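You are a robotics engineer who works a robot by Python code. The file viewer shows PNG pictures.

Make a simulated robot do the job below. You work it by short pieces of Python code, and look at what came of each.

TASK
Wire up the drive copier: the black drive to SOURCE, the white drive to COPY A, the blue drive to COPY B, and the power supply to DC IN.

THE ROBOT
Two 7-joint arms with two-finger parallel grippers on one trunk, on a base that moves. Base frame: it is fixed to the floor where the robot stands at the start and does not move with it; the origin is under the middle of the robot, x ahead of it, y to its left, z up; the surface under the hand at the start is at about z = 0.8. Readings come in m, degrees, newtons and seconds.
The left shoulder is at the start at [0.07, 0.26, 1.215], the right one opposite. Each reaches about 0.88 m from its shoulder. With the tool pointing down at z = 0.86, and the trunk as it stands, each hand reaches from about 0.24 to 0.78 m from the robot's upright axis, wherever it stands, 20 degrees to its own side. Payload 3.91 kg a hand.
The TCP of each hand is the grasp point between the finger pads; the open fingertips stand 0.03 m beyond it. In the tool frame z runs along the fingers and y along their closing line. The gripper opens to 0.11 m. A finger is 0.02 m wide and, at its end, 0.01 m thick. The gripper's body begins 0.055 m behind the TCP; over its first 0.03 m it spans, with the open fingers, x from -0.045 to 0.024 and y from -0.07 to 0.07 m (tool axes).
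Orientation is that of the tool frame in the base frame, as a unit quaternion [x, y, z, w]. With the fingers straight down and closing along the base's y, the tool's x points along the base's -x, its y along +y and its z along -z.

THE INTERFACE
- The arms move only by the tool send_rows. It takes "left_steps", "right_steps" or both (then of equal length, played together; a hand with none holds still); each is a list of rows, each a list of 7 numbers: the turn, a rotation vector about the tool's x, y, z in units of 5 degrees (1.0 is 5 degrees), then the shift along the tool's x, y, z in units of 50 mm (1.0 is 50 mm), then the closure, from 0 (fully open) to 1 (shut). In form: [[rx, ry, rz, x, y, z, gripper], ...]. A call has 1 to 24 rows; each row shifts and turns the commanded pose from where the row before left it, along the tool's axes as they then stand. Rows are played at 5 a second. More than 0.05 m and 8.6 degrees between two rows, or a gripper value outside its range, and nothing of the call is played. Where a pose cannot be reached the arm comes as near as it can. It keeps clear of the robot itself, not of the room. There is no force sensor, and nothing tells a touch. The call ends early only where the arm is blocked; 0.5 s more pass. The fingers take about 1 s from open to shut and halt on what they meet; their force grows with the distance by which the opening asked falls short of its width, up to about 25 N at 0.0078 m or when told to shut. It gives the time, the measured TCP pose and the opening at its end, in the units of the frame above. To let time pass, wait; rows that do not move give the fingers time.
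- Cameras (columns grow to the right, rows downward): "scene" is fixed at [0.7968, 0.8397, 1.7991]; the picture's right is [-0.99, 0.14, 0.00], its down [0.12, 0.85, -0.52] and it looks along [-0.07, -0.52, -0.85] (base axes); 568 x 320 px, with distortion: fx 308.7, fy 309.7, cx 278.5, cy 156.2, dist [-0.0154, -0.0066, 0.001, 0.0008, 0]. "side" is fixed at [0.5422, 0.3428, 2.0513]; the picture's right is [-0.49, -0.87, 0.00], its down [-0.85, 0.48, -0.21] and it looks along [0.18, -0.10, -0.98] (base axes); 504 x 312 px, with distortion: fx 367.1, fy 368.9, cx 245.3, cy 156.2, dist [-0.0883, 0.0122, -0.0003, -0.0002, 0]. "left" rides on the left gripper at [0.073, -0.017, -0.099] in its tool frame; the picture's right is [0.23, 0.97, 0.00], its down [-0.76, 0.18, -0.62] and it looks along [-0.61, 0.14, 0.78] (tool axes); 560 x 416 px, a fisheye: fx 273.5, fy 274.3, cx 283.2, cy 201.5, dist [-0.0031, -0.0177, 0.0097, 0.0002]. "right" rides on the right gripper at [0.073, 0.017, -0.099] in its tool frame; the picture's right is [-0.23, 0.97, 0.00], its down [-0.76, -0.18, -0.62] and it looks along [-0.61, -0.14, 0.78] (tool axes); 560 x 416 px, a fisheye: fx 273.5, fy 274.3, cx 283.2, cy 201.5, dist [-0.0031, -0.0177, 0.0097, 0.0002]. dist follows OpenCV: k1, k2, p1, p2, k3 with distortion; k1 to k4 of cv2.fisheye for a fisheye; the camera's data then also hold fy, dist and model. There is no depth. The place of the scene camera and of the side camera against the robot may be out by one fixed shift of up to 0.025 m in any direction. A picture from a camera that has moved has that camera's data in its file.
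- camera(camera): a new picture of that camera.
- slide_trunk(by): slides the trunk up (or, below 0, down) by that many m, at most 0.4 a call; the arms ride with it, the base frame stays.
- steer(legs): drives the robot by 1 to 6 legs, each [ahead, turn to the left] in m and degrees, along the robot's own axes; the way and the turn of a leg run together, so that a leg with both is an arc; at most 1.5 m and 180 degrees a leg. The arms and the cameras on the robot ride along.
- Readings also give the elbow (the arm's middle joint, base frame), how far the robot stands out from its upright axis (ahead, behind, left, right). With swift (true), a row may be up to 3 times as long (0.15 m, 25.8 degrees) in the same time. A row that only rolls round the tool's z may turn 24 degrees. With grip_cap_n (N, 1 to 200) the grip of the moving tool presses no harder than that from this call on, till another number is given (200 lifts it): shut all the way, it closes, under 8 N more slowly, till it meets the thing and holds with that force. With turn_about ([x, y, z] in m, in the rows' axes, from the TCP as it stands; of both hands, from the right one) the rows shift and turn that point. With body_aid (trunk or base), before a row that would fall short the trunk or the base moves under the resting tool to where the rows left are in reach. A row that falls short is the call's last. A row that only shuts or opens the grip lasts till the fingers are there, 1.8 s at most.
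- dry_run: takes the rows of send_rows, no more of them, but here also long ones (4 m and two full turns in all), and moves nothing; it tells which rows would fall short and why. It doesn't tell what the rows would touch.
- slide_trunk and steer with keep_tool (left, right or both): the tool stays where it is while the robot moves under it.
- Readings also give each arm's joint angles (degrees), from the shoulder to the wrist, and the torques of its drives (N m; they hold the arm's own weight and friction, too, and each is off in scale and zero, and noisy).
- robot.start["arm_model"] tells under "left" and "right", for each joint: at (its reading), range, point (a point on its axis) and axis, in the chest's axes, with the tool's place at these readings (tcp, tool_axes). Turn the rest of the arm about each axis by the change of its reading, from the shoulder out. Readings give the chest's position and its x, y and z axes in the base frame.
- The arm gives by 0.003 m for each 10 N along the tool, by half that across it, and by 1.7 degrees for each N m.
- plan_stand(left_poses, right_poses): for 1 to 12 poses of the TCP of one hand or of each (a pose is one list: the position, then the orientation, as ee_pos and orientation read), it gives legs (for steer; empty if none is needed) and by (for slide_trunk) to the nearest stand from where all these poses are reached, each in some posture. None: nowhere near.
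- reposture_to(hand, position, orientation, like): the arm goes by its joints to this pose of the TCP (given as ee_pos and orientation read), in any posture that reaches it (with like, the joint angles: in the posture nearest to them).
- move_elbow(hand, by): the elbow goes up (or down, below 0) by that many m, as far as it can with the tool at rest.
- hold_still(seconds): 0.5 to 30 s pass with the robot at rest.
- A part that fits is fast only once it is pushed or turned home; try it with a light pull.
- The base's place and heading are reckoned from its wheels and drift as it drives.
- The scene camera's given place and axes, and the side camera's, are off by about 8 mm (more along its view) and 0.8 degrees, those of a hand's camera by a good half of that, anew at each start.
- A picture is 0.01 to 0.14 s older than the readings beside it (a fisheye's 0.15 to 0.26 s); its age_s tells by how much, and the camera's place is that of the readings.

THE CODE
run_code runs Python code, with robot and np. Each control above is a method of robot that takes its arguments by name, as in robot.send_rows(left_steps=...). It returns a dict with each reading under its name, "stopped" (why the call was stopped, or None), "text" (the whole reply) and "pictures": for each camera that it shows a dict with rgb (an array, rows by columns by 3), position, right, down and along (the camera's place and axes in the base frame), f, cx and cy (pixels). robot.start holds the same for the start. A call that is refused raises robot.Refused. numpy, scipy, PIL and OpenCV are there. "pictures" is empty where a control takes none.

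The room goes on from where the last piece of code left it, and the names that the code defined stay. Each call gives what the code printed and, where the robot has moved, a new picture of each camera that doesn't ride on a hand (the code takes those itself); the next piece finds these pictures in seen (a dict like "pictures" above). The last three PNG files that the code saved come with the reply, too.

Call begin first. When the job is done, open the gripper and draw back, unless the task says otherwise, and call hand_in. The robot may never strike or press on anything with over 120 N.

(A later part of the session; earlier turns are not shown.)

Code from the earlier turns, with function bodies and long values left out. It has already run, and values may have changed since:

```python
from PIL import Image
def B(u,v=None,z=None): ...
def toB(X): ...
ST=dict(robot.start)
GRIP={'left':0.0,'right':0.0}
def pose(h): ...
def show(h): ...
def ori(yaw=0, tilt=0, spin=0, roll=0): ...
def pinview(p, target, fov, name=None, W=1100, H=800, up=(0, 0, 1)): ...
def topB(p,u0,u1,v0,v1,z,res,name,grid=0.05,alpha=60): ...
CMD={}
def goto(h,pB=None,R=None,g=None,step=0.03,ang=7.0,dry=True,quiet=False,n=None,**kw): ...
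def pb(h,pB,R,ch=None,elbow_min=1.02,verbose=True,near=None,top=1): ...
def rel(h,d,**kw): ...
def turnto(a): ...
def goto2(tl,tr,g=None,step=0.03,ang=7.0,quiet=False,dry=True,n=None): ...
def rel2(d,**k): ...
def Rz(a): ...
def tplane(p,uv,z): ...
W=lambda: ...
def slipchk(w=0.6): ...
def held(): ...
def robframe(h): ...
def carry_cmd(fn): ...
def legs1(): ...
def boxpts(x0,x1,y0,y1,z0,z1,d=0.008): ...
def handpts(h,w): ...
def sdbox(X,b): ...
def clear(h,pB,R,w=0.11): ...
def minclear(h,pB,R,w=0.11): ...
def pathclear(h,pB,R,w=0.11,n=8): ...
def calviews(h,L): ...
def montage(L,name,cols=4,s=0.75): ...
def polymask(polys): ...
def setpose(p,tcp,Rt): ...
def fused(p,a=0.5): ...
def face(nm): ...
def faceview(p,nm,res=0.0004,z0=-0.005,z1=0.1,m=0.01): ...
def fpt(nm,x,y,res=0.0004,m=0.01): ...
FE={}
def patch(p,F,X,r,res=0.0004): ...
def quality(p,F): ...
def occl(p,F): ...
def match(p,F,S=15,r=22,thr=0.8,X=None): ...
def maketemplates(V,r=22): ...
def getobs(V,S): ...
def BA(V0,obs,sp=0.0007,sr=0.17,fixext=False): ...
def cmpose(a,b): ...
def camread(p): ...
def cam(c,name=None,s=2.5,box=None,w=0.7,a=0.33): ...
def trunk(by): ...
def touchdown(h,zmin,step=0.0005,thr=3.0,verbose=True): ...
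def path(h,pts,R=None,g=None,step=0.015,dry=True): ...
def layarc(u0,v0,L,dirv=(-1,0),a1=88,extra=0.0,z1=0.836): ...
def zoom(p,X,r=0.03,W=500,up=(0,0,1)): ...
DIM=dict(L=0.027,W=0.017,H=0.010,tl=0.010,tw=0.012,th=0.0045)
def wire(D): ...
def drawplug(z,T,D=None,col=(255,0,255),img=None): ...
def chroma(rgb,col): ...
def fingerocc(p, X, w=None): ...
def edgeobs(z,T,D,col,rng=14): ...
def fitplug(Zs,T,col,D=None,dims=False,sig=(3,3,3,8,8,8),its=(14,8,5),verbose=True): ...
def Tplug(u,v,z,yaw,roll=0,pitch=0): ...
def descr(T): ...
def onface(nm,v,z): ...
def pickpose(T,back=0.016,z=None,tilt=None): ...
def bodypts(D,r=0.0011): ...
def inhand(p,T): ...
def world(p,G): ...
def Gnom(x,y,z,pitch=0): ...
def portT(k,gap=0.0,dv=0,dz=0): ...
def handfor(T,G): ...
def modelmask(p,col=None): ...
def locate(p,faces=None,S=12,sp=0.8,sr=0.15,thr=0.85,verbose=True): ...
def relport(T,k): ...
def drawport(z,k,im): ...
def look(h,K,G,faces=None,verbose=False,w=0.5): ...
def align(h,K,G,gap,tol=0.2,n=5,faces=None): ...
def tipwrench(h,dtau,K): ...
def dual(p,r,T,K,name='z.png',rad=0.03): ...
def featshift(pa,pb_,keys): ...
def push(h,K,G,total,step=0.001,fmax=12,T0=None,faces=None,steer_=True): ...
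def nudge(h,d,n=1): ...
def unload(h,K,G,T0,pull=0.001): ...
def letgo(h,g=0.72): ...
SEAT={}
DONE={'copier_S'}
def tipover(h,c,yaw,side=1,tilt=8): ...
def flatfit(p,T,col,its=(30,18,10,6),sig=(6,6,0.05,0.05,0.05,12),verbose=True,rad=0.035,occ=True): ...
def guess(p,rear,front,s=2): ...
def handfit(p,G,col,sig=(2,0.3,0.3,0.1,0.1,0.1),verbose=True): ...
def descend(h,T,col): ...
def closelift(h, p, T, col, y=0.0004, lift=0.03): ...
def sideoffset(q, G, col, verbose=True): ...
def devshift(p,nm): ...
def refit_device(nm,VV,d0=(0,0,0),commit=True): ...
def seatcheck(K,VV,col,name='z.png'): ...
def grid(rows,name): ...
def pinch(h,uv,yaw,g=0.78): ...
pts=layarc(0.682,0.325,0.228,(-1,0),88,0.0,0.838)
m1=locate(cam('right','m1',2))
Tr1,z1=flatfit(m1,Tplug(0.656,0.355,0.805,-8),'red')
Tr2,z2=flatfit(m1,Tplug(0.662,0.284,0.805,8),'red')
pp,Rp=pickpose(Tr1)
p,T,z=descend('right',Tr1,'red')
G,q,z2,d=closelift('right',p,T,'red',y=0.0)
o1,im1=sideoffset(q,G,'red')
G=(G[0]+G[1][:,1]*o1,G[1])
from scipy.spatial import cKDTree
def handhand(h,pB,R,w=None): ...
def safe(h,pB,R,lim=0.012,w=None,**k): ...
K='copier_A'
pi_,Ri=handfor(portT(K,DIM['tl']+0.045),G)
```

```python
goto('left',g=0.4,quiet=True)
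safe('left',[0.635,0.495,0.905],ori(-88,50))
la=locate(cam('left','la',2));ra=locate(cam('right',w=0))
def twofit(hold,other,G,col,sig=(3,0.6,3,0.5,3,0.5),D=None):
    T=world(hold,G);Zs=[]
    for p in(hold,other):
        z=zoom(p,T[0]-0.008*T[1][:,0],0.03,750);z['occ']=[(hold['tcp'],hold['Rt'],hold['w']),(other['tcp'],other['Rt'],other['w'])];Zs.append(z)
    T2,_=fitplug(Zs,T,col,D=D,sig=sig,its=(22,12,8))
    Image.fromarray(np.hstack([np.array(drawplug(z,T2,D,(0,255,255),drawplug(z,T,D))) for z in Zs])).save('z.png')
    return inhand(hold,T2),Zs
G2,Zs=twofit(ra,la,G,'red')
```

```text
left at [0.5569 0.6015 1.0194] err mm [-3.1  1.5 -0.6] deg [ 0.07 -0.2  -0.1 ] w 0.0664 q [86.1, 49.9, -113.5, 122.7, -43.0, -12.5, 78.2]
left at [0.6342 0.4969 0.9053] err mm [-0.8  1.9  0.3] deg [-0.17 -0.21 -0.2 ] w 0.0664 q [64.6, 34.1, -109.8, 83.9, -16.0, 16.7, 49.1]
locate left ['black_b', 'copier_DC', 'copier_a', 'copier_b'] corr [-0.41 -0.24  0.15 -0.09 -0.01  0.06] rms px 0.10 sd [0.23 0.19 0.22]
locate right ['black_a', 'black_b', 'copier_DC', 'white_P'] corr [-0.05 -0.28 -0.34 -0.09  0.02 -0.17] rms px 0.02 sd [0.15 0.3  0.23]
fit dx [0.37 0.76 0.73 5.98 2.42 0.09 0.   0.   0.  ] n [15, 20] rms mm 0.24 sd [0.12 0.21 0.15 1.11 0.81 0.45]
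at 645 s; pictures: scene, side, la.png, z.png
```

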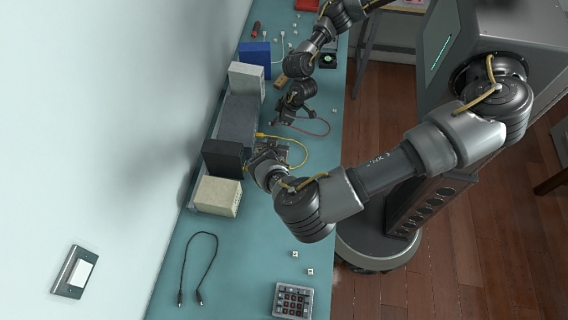

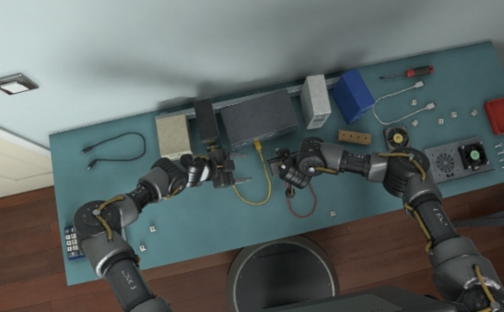

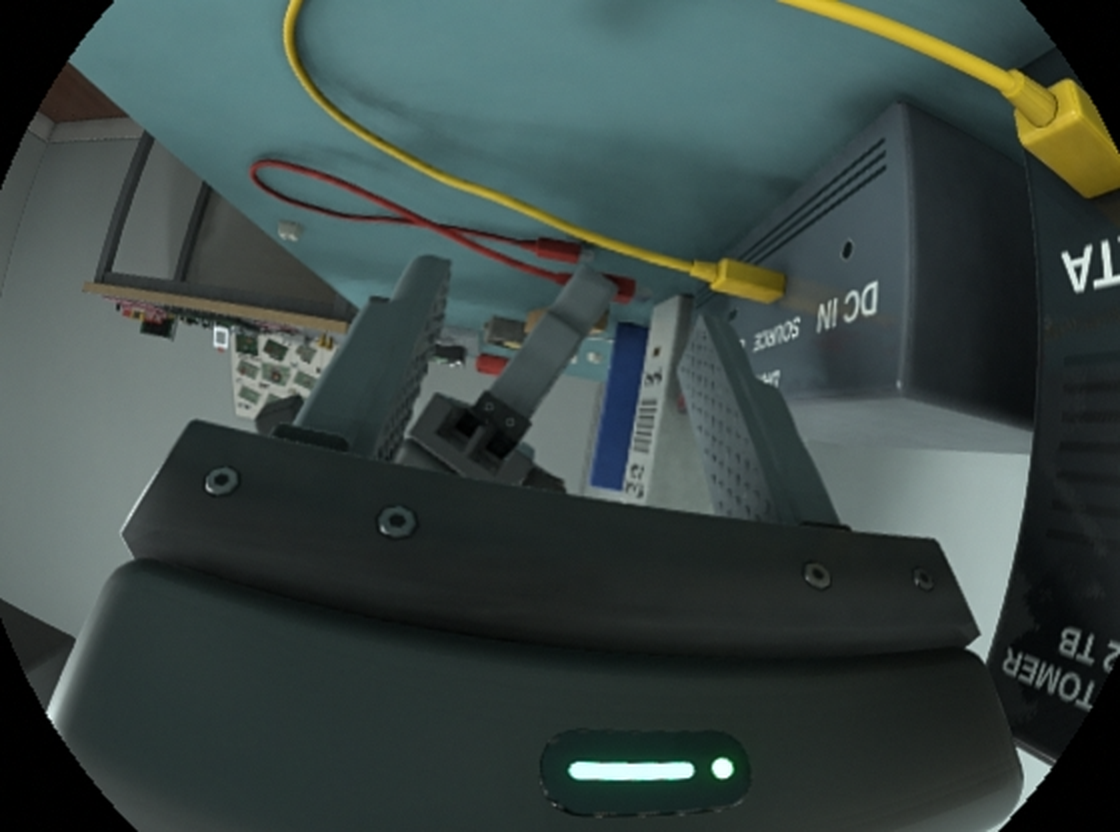

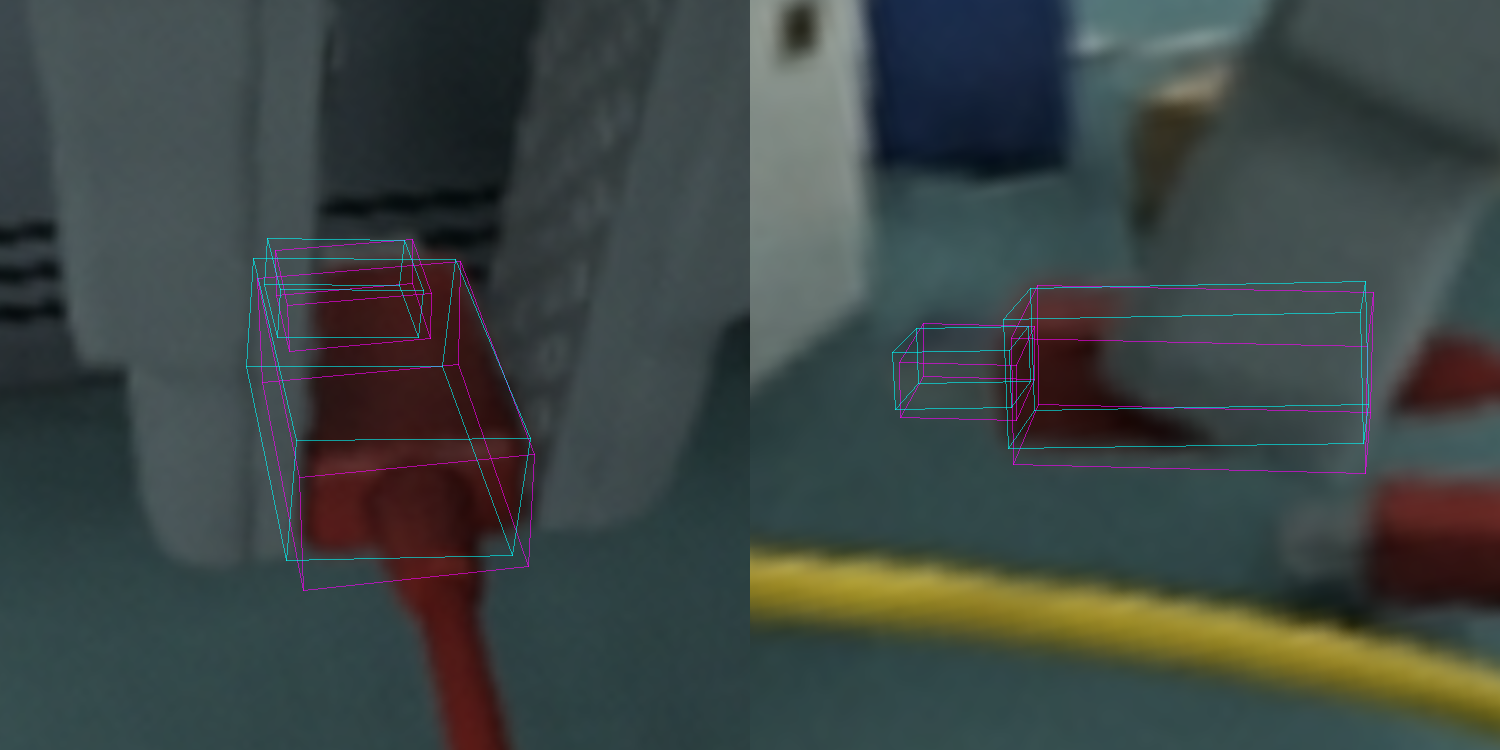

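```python
def enh(z,lo=None,hi=None):
    f=z['rgb'].astype(float);n=f.shape[0];c=f[n//4:3*n//4,n//4:3*n//4]
    lo=np.percentile(c,1);hi=np.percentile(c,97);q=dict(z);q['rgb']=(np.clip((f-lo)/(hi-lo),0,1)**0.8*255).astype(np.uint8);return q
def twofit(hold,other,G,col,sig=(2,0.1,2,0.01,1.0,0.01),D=None):
    T=world(hold,G);Zs=[]
    for p in(hold,other):
        z=zoom(p,T[0]-0.008*T[1][:,0],0.028,750);z['occ']=[(hold['tcp'],hold['Rt'],hold['w']),(other['tcp'],other['Rt'],other['w'])];Zs.append(z)
    T2,_=fitplug(Zs,T,col,D=D,sig=sig,its=(22,12,8))
    Image.fromarray(np.vstack([np.hstack([enh(z)['rgb'] for z in Zs]),np.hstack([np.array(drawplug(z,T2,D,(0,255,255),drawplug(enh(z),T,D))) for z in Zs])])).save('z.png')
    return inhand(hold,T2),Zs
G2,Zs=twofit(ra,la,G,'red')
```

```text
fit dx [0.23 0.04 0.21 0.   4.98 0.   0.   0.   0.  ] n [14, 21] rms mm 0.21 sd [0.11 0.11 0.11 0.01 0.49 0.01]
at 645 s; pictures: z.png
```

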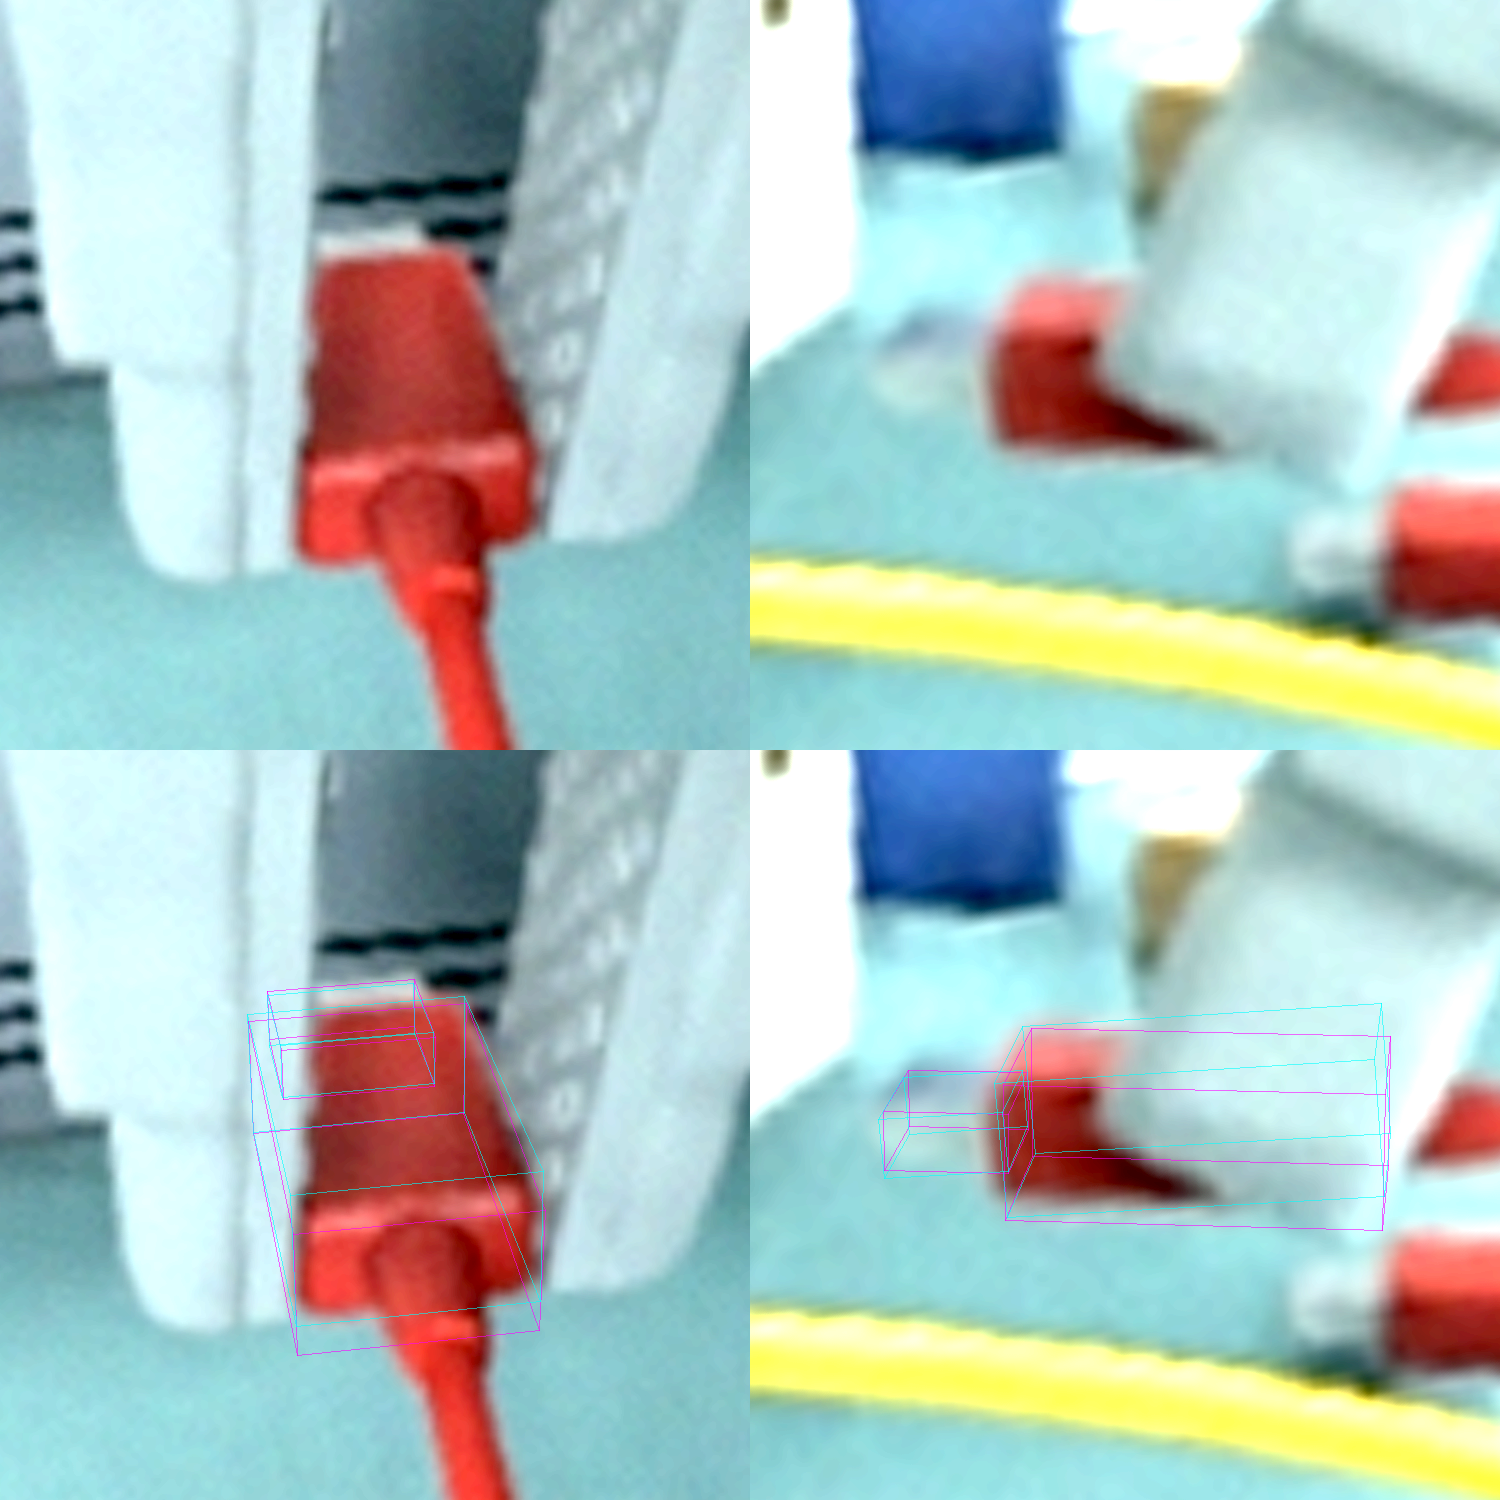

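```python
G=(G[0]+G[1]@np.array([0.0011,0,0.0007]),G[1])
safe('left',[0.60,0.55,0.94],ori(-75,45),quiet=True)
pi_,Ri=handfor(portT(K,DIM['tl']+0.008),G)
goto('right',pi_,Ri,step=0.012)
look('right',K,G,verbose=True)
p,T,e=align('right',K,G,0.002,tol=0.35,n=4)
p,T,e,T0=push('right',K,G,0.020,fmax=15)
dual(enh(p) if False else p,None,T,K)
```

```text
right at [0.6869 0.3636 0.8684] err mm [ 1.6 -0.9 -2.4] deg [-0.25 -0.09 -0.11] w 0.0161 q [55.2, 7.1, -87.1, 72.6, -53.6, -50.5, 127.9]
locate right ['black_a', 'black_b', 'copier_DC', 'copier_a', 'copier_b', 'copier_c', 'copier_d', 'white_P', 'white_a', 'white_b'] corr [-1.11 -1.1  -1.14 -0.11 -0.01 -0.15] rms px 0.05 sd [0.07 0.1  0.12]
align [-8.43 -1.85 -2.43] [-0.29 -0.03 -0.32]
align [-2.43  0.12  0.32] [-0.26 -0.02 -0.3 ]
s 1.0 tip [-1.29  0.32 -0.09] ang [-0.29 -0.02 -0.32] F [ 1.1  0.8 -1.7] 0.0161 lag 0.7
s 2.0 tip [-1.16  0.18 -0.16] ang [-0.29 -0.07 -0.32] F [ 1.8  1.1 -1.8] 0.0161 lag 1.6
s 3.0 tip [-0.27  0.38  0.12] ang [-0.31 -0.09 -0.33] F [ 1.6  1.3 -2.6] 0.0161 lag 1.7
s 4.0 tip [ 0.4  -0.01  0.12] ang [-0.23  0.05 -0.28] F [ 1.9  0.2 -1.8] 0.0161 lag 2.0
s 5.0 tip [ 1.45 -0.1   0.11] ang [-0.28  0.1  -0.35] F [ 3.2  0.7 -0.3] 0.0161 lag 1.9
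s 6.0 tip [1.88 0.03 0.12] ang [-0.26  0.16 -0.36] F [ 5.5  1.2 -2.1] 0.0161 lag 2.5
s 7.0 tip [2.76 0.25 0.14] ang [-0.24  0.18 -0.38] F [ 7.1  1.  -2.3] 0.0161 lag 2.6
s 8.0 tip [3.05 0.22 0.13] ang [-0.13  0.29 -0.32] F [ 8.4  0.5 -2. ] 0.0161 lag 3.2
s 9.0 tip [3.2  0.22 0.13] ang [-0.1   0.26 -0.3 ] F [ 8.8 -0.3 -2. ] 0.0161 lag 4.1
s 10.0 tip [3.68 0.22 0.1 ] ang [-0.08  0.39 -0.31] F [ 9.  -0.2 -0.9] 0.0161 lag 4.6
s 11.0 tip [4.3  0.24 0.1 ] ang [-0.07  0.38 -0.27] F [11.  -0.8 -1.8] 0.0161 lag 5.0
s 12.0 tip [4.47 0.22 0.09] ang [-0.08  0.49 -0.32] F [12.  -0.3 -2.7] 0.0161 lag 5.7
s 13.0 tip [6.92 0.23 0.09] ang [-0.09  0.32 -0.33] F [ 9.4 -0.4 -1.5] 0.0161 lag 4.4
s 14.0 tip [7.03 0.22 0.08] ang [-0.07  0.33 -0.33] F [ 9.8 -0.4 -2. ] 0.0161 lag 5.2
s 15.0 tip [8.14 0.2  0.07] ang [-0.04  0.39 -0.34] F [ 9.3 -0.6 -1.1] 0.0161 lag 5.1
s 16.0 tip [8.61 0.22 0.06] ang [-0.06  0.38 -0.35] F [10.4 -0.5 -0.9] 0.0161 lag 5.6
s 17.0 tip [8.61 0.22 0.05] ang [-0.06  0.44 -0.36] F [11.4 -0.4 -1.2] 0.0161 lag 6.6
s 18.0 tip [8.64 0.23 0.03] ang [-0.08  0.65 -0.4 ] F [15.3  0.1 -1.6] 0.0161 lag 7.5
at 667 s; pictures: scene, side, z.png
```

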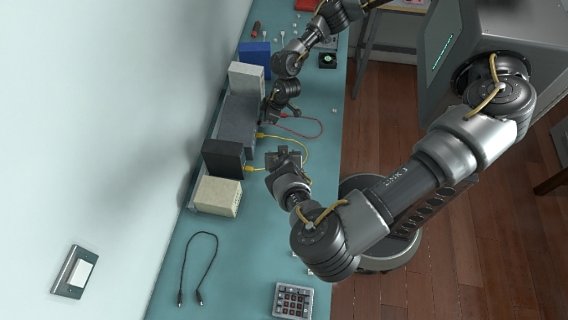

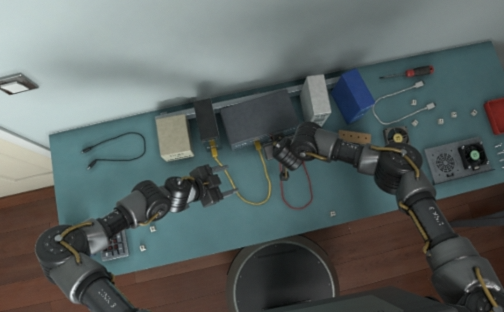

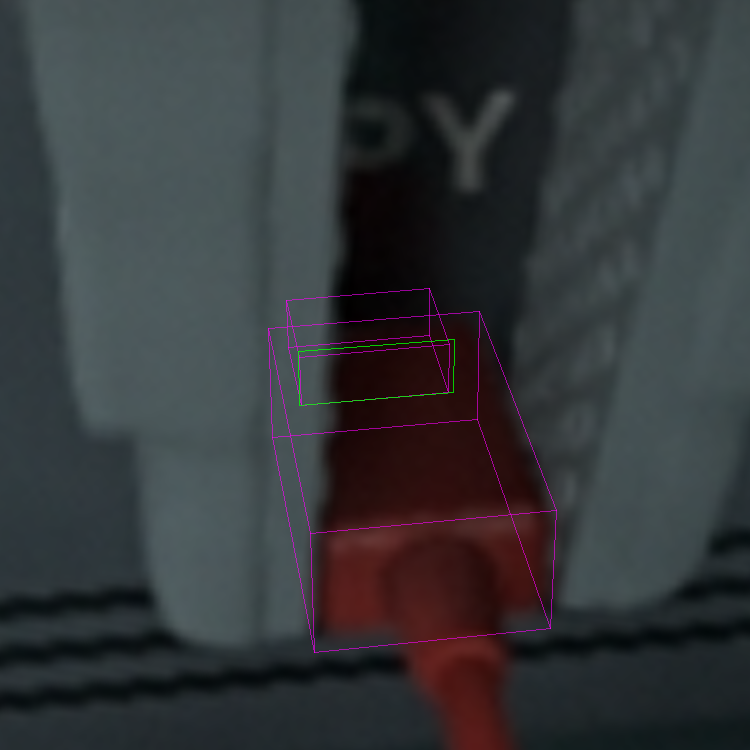

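```python
RREF=(p,(G[0]+G[1]@np.array([0,-0.00022,-0.00006]),G[1]))
SEAT[K]=unload('right',K,G,T0)
letgo('right');DONE.add(K);FE[K]['T']=None
safe('right',[0.63,0.29,0.90],ori(8,25),g=0.5,quiet=True)
m2=locate(cam('right','m2',2))
Tr2,z2=flatfit(m2,Tr2,'red');print(descr(Tr2));drawplug(enh(z2),Tr2).save('z.png')
```

```text
tip [8.67 0.23 0.08] F [ 5.7 -0.6 -1. ] lag 3.2
tip [8.62 0.21 0.09] F [ 0.4  0.4 -4.8] lag 0.4
tip [8.6  0.21 0.1 ] F [-4.5 -1.9 -0.2] lag -0.6
tip [8.61 0.2  0.1 ] F [-2.4 -1.4 -0.3] lag 0.4
right at [0.7007 0.3666 0.8701] err mm [-1.2 -1.7 -3.2] deg [-0.1  -0.28 -0.09] w 0.0308 q [56.5, 5.9, -87.6, 68.9, -51.9, -48.0, 125.7]
locate right ['copier_DC', 'copier_B', 'copier_a', 'copier_b', 'copier_c', 'copier_d', 'copier_h'] corr [ 0.13 -0.18 -0.81 -0.05  0.03 -0.  ] rms px 0.05 sd [0.37 0.24 0.34]
fit dx [ 0.22  0.39 -0.01 -0.    0.    2.46  0.    0.    0.  ] n [69] rms mm 0.22 sd [0.11 0.09 0.05 0.05 0.05 0.36]
pos [0.662  0.285  0.8052] yaw 10.28 pitch(down+) 0.00 roll -0.00
at 677 s; pictures: scene, side, m2.png, z.png
```

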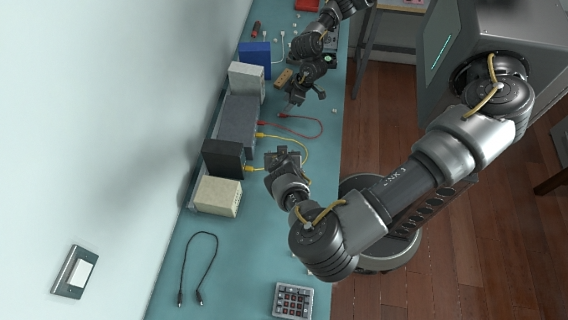

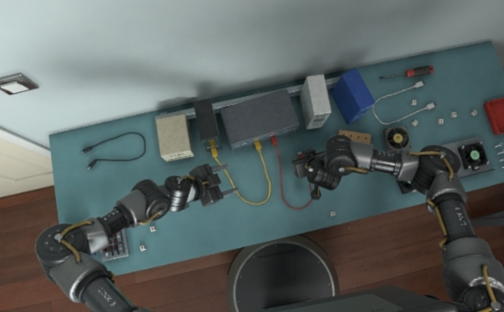

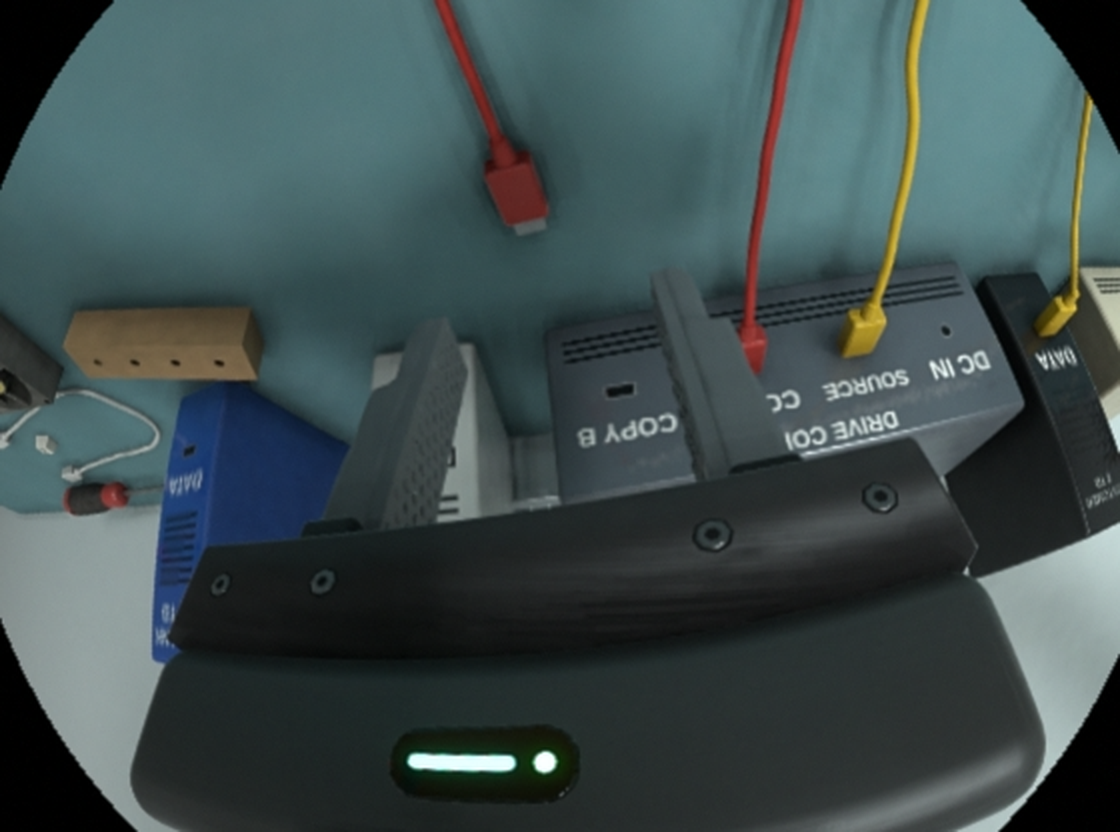

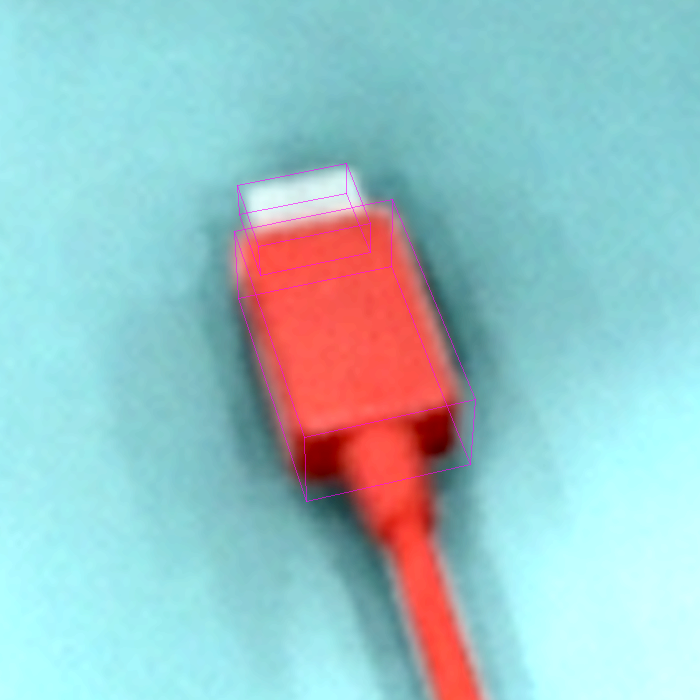

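```python
def descend(h,T,col):
    pp,Rp=pickpose(T)
    goto(h,pp+[0,0,0.022],Rp,g=0.68,quiet=True)
    p=cam(h,a=0);T,z=flatfit(p,T,col,its=(14,8,6),sig=(3,3,0.05,0.05,0.05,5));print(descr(T))
    pp,Rp=pickpose(T);off=toB(CMD[h][0]-p['tcp']);print('cmd-meas',off)
    goto(h,pp+[0,0,0.003]+off*0.7,Rp,step=0.008,quiet=True)
    ok=touchdown(h,pp[2]+off[2]-0.005,0.0007,2.5,verbose=False);print('touch',ok,CMD[h][0][2],pose(h)[0][2])
    rel(h,[0,0,0.0012],quiet=True)
    p=cam(h,a=0);T,z=flatfit(p,T,col,its=(10,6),sig=(2,2,0.05,0.05,0.05,3));print(descr(T))
    return p,T,z
def refcompare(q,G,REF,col,name='z.png'):
    # image offset of the plug's rear face against a grasp that is known to have fitted
    pr,Gr=REF;ims=[]
    for p,g in((pr,Gr),(q,G)):
        T=world(p,g);c=T[0]-T[1][:,0]*0.014
        z=pinview(p,c,2*np.degrees(np.arctan(0.024/np.linalg.norm(c-p['position']))),None,600,600,T[1][:,2]);ims.append((z,T))
    Image.fromarray(np.hstack([np.array(drawplug(enh(z),T)) for z,T in ims])).save(name)
    return ims
p,T,z=descend('right',Tr2,'red')
G,q,z2,d=closelift('right',p,T,'red',y=0.0)
print(RREF[1][0]);o0,_=sideoffset(*RREF,'red');o1,_=sideoffset(q,G,'red');print(o0,o1)
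G=(G[0]+G[1]@np.array([0.0008,o1-o0,0.0005]),G[1]);print(G[0])
ims_=refcompare(q,G,RREF,'red')
```

```text
fit dx [-0.46  0.34 -0.03 -0.01  0.   -2.18  0.    0.    0.  ] n [62] rms mm 0.17 sd [0.14 0.1  0.06 0.05 0.05 0.38]
pos [0.6614 0.2853 0.8052] yaw 8.10 pitch(down+) 0.00 roll -0.01
cmd-meas [0.0008 0.0009 0.0026]
right at [0.6329 0.2801 0.8322] err mm [-0.7 -1.8 -2.3] deg [-0.24  0.05 -0.01] w 0.035 q [49.3, 20.9, -90.1, 86.9, -44.7, -54.0, 123.1]
touch True 0.8324361549556106 0.8321
fit dx [ 0.94 -0.07 -0.03 -0.01 -0.   -0.03  0.    0.    0.  ] n [47] rms mm 0.19 sd [0.16 0.13 0.06 0.05 0.05 0.46]
pos [0.6624 0.2853 0.8052] yaw 8.07 pitch(down+) -0.00 roll -0.01
(0.0664, 0.0159)
fit dx [-0.05  0.   -0.    0.   -0.   -0.    0.    0.    0.  ] n [9] rms mm 0.11 sd [0.51 0.3  0.29 0.1  0.1  0.1 ]
G [-0.0145  0.      0.0367] fw 0.016024521491320106 handfit [-0.05  0.   -0.  ] (0.0664, 0.0159)
[-0.0159  0.0006  0.0367]
edges 47.83341890412901 207.433767662355 width 15.960034875822599
edges 42.2267003835592 197.79752200563385 width 15.557082162207465
0.0002366406716757993 0.0009987888805403473
[-0.0155  0.0008  0.0366]
at 688 s; pictures: scene, side, z.png
```

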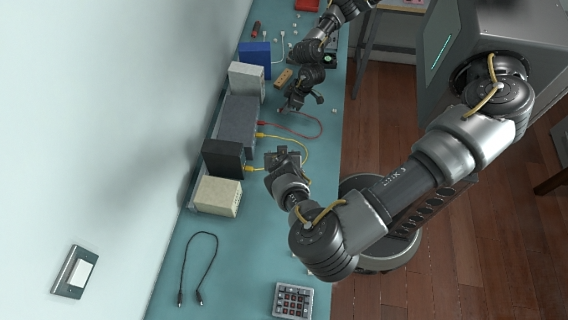

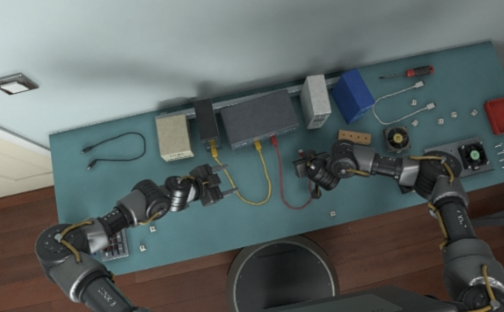

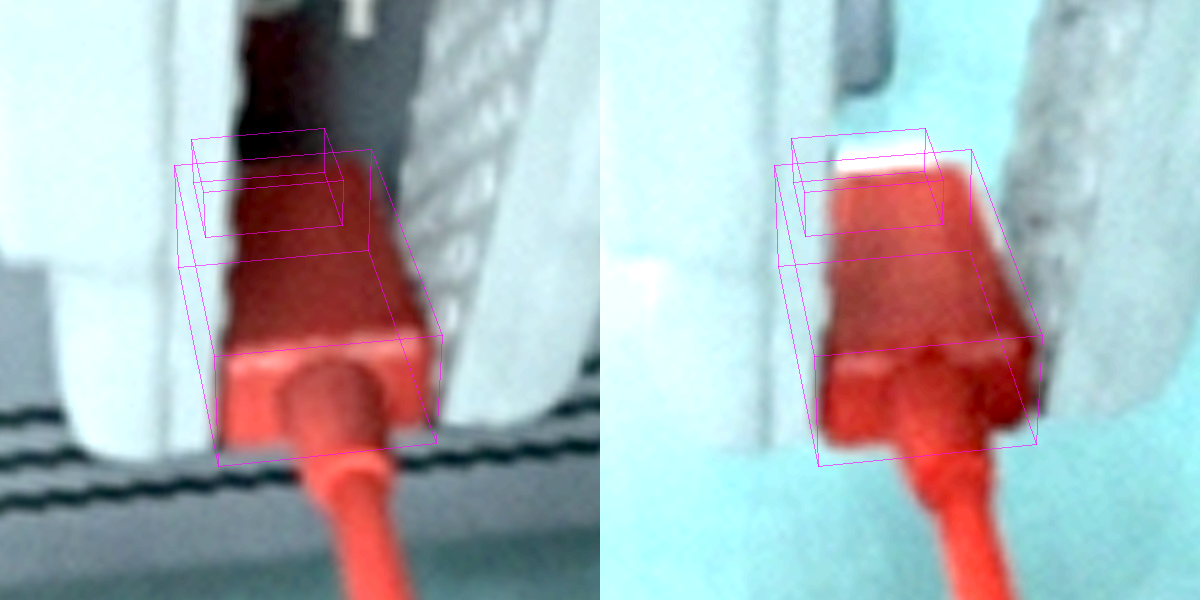

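```python
G=(G[0]+G[1]@np.array([-0.0002,0,-0.0004]),G[1])
K='white_P';OTH=['copier','blue','blk','black']
print(clear('right',*handfor(portT(K,0),G),0.016))
pi_,Ri=handfor(portT(K,DIM['tl']+0.008),G)
goto('right',[0.655,0.25,pi_[2]+0.002],Ri,step=0.012,quiet=True);goto('right',pi_+[0,0,0.002],Ri,step=0.012)
look('right',K,G,verbose=True)
p,T,e=align('right',K,G,0.002,tol=0.35,n=5)
lw0=cam('left',w=0)
def push(h,K,G,total,step=0.001,fmax=12,T0=None,faces=None,steer_=True,dmax=99):
    R=portT(K)[1];s=0
    if T0 is None: T0=np.array(ST[h+'_joint torques'])
    e=None
    while s<total-1e-9:
        d=np.array([step,0,0.])
        if steer_ and e is not None and e[0]<0.5: d[1:]=-0.4*e[1:]*1e-3
        nudge(h,R@d);s+=step
        t1=np.array(ST[h+'_joint torques'])
        p,T,e,a=look(h,K,G,faces);t=(t1+np.array(ST[h+'_joint torques']))/2
        F=tipwrench(h,t-T0,K);print('s %.1f'%(s*1e3),'tip',e.round(2),'ang',a.round(2),'F',F.round(1),ST[h+'_width'],'lag %.1f'%(1e3*R[:,0]@(CMD[h][0]-p['tcp'])))
        if np.linalg.norm(F)>fmax or e[0]>dmax: break
    return p,T,e,T0
p,T,e,T0=push('right',K,G,0.022,fmax=16,faces=OTH,dmax=10.5)
dual(p,None,T,K)
```

```text
{'finger': (0.0076, 'white'), 'body': (0.0118, 'white'), 'cam': (0.1019, 'table')}
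right at [0.6982 0.2194 0.8725] err mm [-1.3 -0.1 -1.2] deg [-0.26  0.18  0.02] w 0.0159 q [53.4, 24.7, -82.4, 82.8, -53.4, -49.7, 128.7]
locate right ['copier_B', 'copier_e', 'copier_f', 'copier_g', 'copier_h', 'copier_j', 'blue_a'] corr [-0.88 -0.94 -0.61 -0.03  0.05 -0.03] rms px 0.05 sd [0.11 0.16 0.13]
align [-9.59 -1.24  0.51] [ 0.    0.12 -0.2 ]
align [-1.74  0.03 -0.33] [ 0.07  0.11 -0.15]
s 1.0 tip [-0.67 -0.55 -0.16] ang [ 0.05  0.01 -0.12] F [-0.2  0.2  0.8] 0.0159 lag 1.3
s 2.0 tip [-0.11 -0.38 -0.13] ang [ 0.03  0.11 -0.15] F [0.5 0.7 1.2] 0.0159 lag 1.6
s 3.0 tip [ 0.41 -0.19 -0.18] ang [ 0.04  0.13 -0.13] F [1.4 1.1 1.3] 0.0159 lag 2.1
s 4.0 tip [ 0.84 -0.04 -0.23] ang [ 0.06  0.14 -0.12] F [2.  1.2 1.1] 0.0159 lag 2.7
s 5.0 tip [ 1.56  0.16 -0.19] ang [ 0.02  0.16 -0.13] F [2.9 0.7 1.9] 0.0159 lag 3.0
s 6.0 tip [ 2.03  0.27 -0.28] ang [ 0.21  0.32 -0.06] F [4.6 0.3 1.3] 0.0159 lag 3.4
s 7.0 tip [ 2.65  0.14 -0.19] ang [ 0.16  0.41 -0.08] F [ 5.2 -0.2  2. ] 0.0159 lag 3.7
s 8.0 tip [ 3.09  0.13 -0.2 ] ang [ 0.17  0.45 -0.08] F [ 6.5 -0.2  1.7] 0.0159 lag 4.3
s 9.0 tip [ 3.63  0.17 -0.21] ang [ 0.16  0.53 -0.12] F [7.7 0.2 1.6] 0.0159 lag 4.7
s 10.0 tip [ 3.84  0.18 -0.21] ang [ 0.16  0.56 -0.12] F [8.8 0.7 1.8] 0.0159 lag 5.5
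s 11.0 tip [ 4.29  0.19 -0.17] ang [ 0.14  0.7  -0.18] F [10.2  1.1  1.5] 0.0159 lag 6.0
s 12.0 tip [ 6.27  0.07 -0.07] ang [ 0.1   0.53 -0.15] F [8.9 0.2 1.8] 0.0159 lag 5.1
s 13.0 tip [ 7.21  0.1  -0.06] ang [ 0.11  0.55 -0.2 ] F [7.6 0.4 2.3] 0.0159 lag 5.1
s 14.0 tip [ 7.92  0.08 -0.08] ang [ 0.07  0.58 -0.21] F [9.  0.2 1.3] 0.0159 lag 5.4
s 15.0 tip [ 8.06  0.13 -0.17] ang [ 0.06  0.75 -0.23] F [11.4  1.1  1.4] 0.0159 lag 6.2
s 16.0 tip [ 8.21  0.17 -0.22] ang [ 0.14  0.83 -0.11] F [12.4 -0.2  2.2] 0.0159 lag 7.0
s 17.0 tip [ 8.17  0.17 -0.24] ang [ 0.13  0.83 -0.09] F [13.9  0.2 -0.5] 0.0159 lag 8.0
s 18.0 tip [ 8.18  0.17 -0.22] ang [ 0.1   0.93 -0.16] F [14.9  0.6  1. ] 0.0159 lag 9.0
s 19.0 tip [ 8.11  0.14 -0.12] ang [ 0.04  1.   -0.26] F [17.2  1.4 -0.3] 0.0159 lag 10.0
at 711 s; pictures: scene, side, z.png
```

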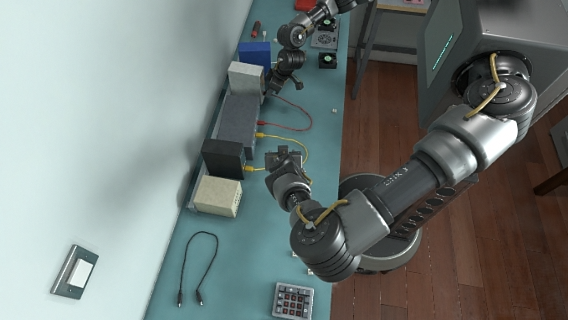

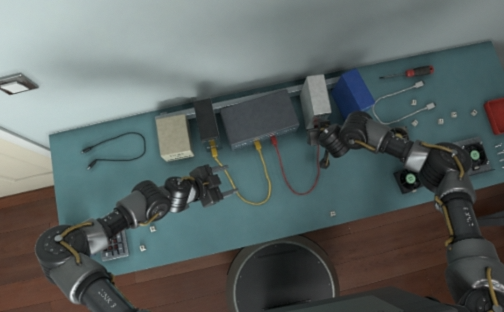

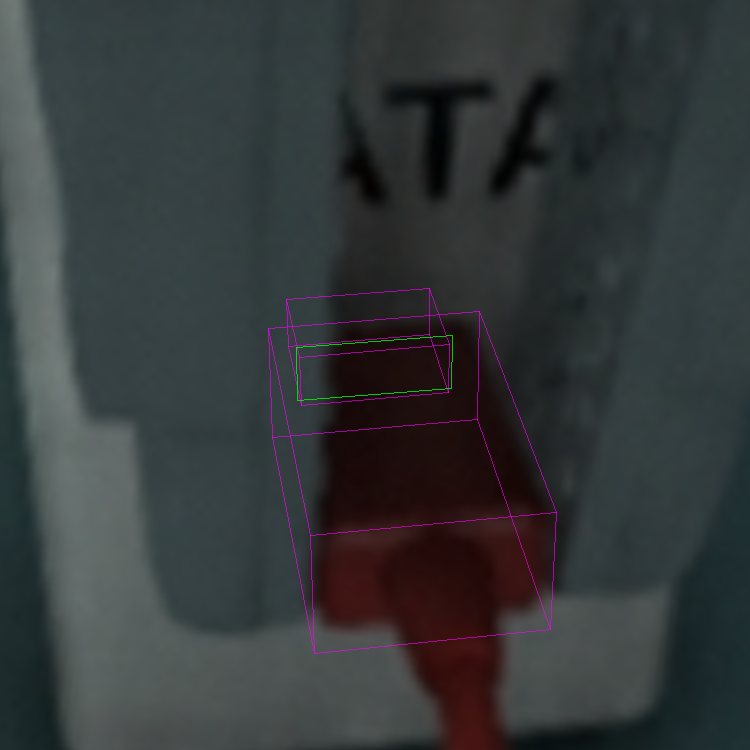

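```python
SEAT[K]=unload('right',K,G,T0)
letgo('right');DONE.add(K);FE[K]['T']=None
w1=locate(cam('right'),['copier','blue','blk'])
safe('right',[0.64,0.16,0.95],ori(25,25),g=0.0,quiet=True);w2=locate(cam('right'),['copier','blue','blk'])
refit_device('white',[w1,w2]);o1=seatcheck('white_P',[w1,w2],'red');o2=seatcheck('copier_A',[w1,w2,m2],'red');grid([o1,o2],'z.png')
safe('right',[0.60,0.0,1.02],ori(15,10),quiet=True)
safe('right',[0.74,-0.12,1.03],ori(10,5))
w3=cam('right','w3',2)
topB(w3,0.6,0.95,-0.32,0.12,0.802,0.0004,'w3t',0.02,30);
```

```text
tip [ 8.24  0.2  -0.17] F [8.1 0.4 0.9] lag 4.2
tip [ 8.19  0.16 -0.08] F [-1.5  0.3  1.1] lag 0.5
tip [ 8.09  0.12 -0.04] F [-5.5 -0.9  1.6] lag -0.3
tip [ 8.14  0.17 -0.08] F [-3.6 -0.8  4. ] lag 0.6
right at [0.6942 0.2181 0.9181] err mm [-0.2 -3.1 -1.5] deg [ 0.01 -0.14  0.07] w 0.0312 q [55.5, 25.7, -77.8, 89.7, -66.3, -51.4, 138.5]
locate right ['copier_B', 'copier_c', 'copier_d', 'copier_e', 'copier_f', 'copier_g', 'copier_h', 'copier_j', 'copier_k'] corr [-0.94 -0.01 -0.87  0.01  0.05 -0.01] rms px 0.04 sd [0.43 0.14 0.34]
right at [0.637  0.159  0.9485] err mm [-3.  -1.  -1.5] deg [-0.22 -0.36 -0.01] w 0.1099 q [55.8, 44.0, -79.7, 108.9, -57.7, -40.2, 111.7]
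locate right ['blue_P', 'blue_b'] corr [-0.21 -0.98  0.06 -0.03  0.01 -0.06] rms px 0.03 sd [0.69 0.5  0.55]
white moved du,dv,yaw [-0.26  0.01  0.28] n 3 rms 0.09 sd [0.17 0.11 0.92]
fit dx [ 1.67  0.19 -2.47 -3.14  3.32  1.4   0.    0.    0.  ] n [32, 41] rms mm 0.18 sd [0.2  0.14 0.2  0.95 0.47 0.37]
white_P shoulder vs face mm [ 1.67  0.19 -2.47]
fit dx [ -1.62  -0.48   0.88 -13.67   0.58   0.27   0.     0.     0.  ] n [65, 29, 23] rms mm 0.20 sd [0.22 0.17 0.21 0.59 0.44 0.46]
copier_A shoulder vs face mm [-1.62 -0.48  0.88]
right at [ 0.7376 -0.1214  1.0301] err mm [-2.4 -1.4  0.1] deg [ 0.07 -0.04 -0.06] w 0.1099 q [82.9, 47.0, -95.3, 55.9, -73.5, 1.9, 90.0]
at 726 s; pictures: scene, side, z.png, w3.png, w3t.png
```

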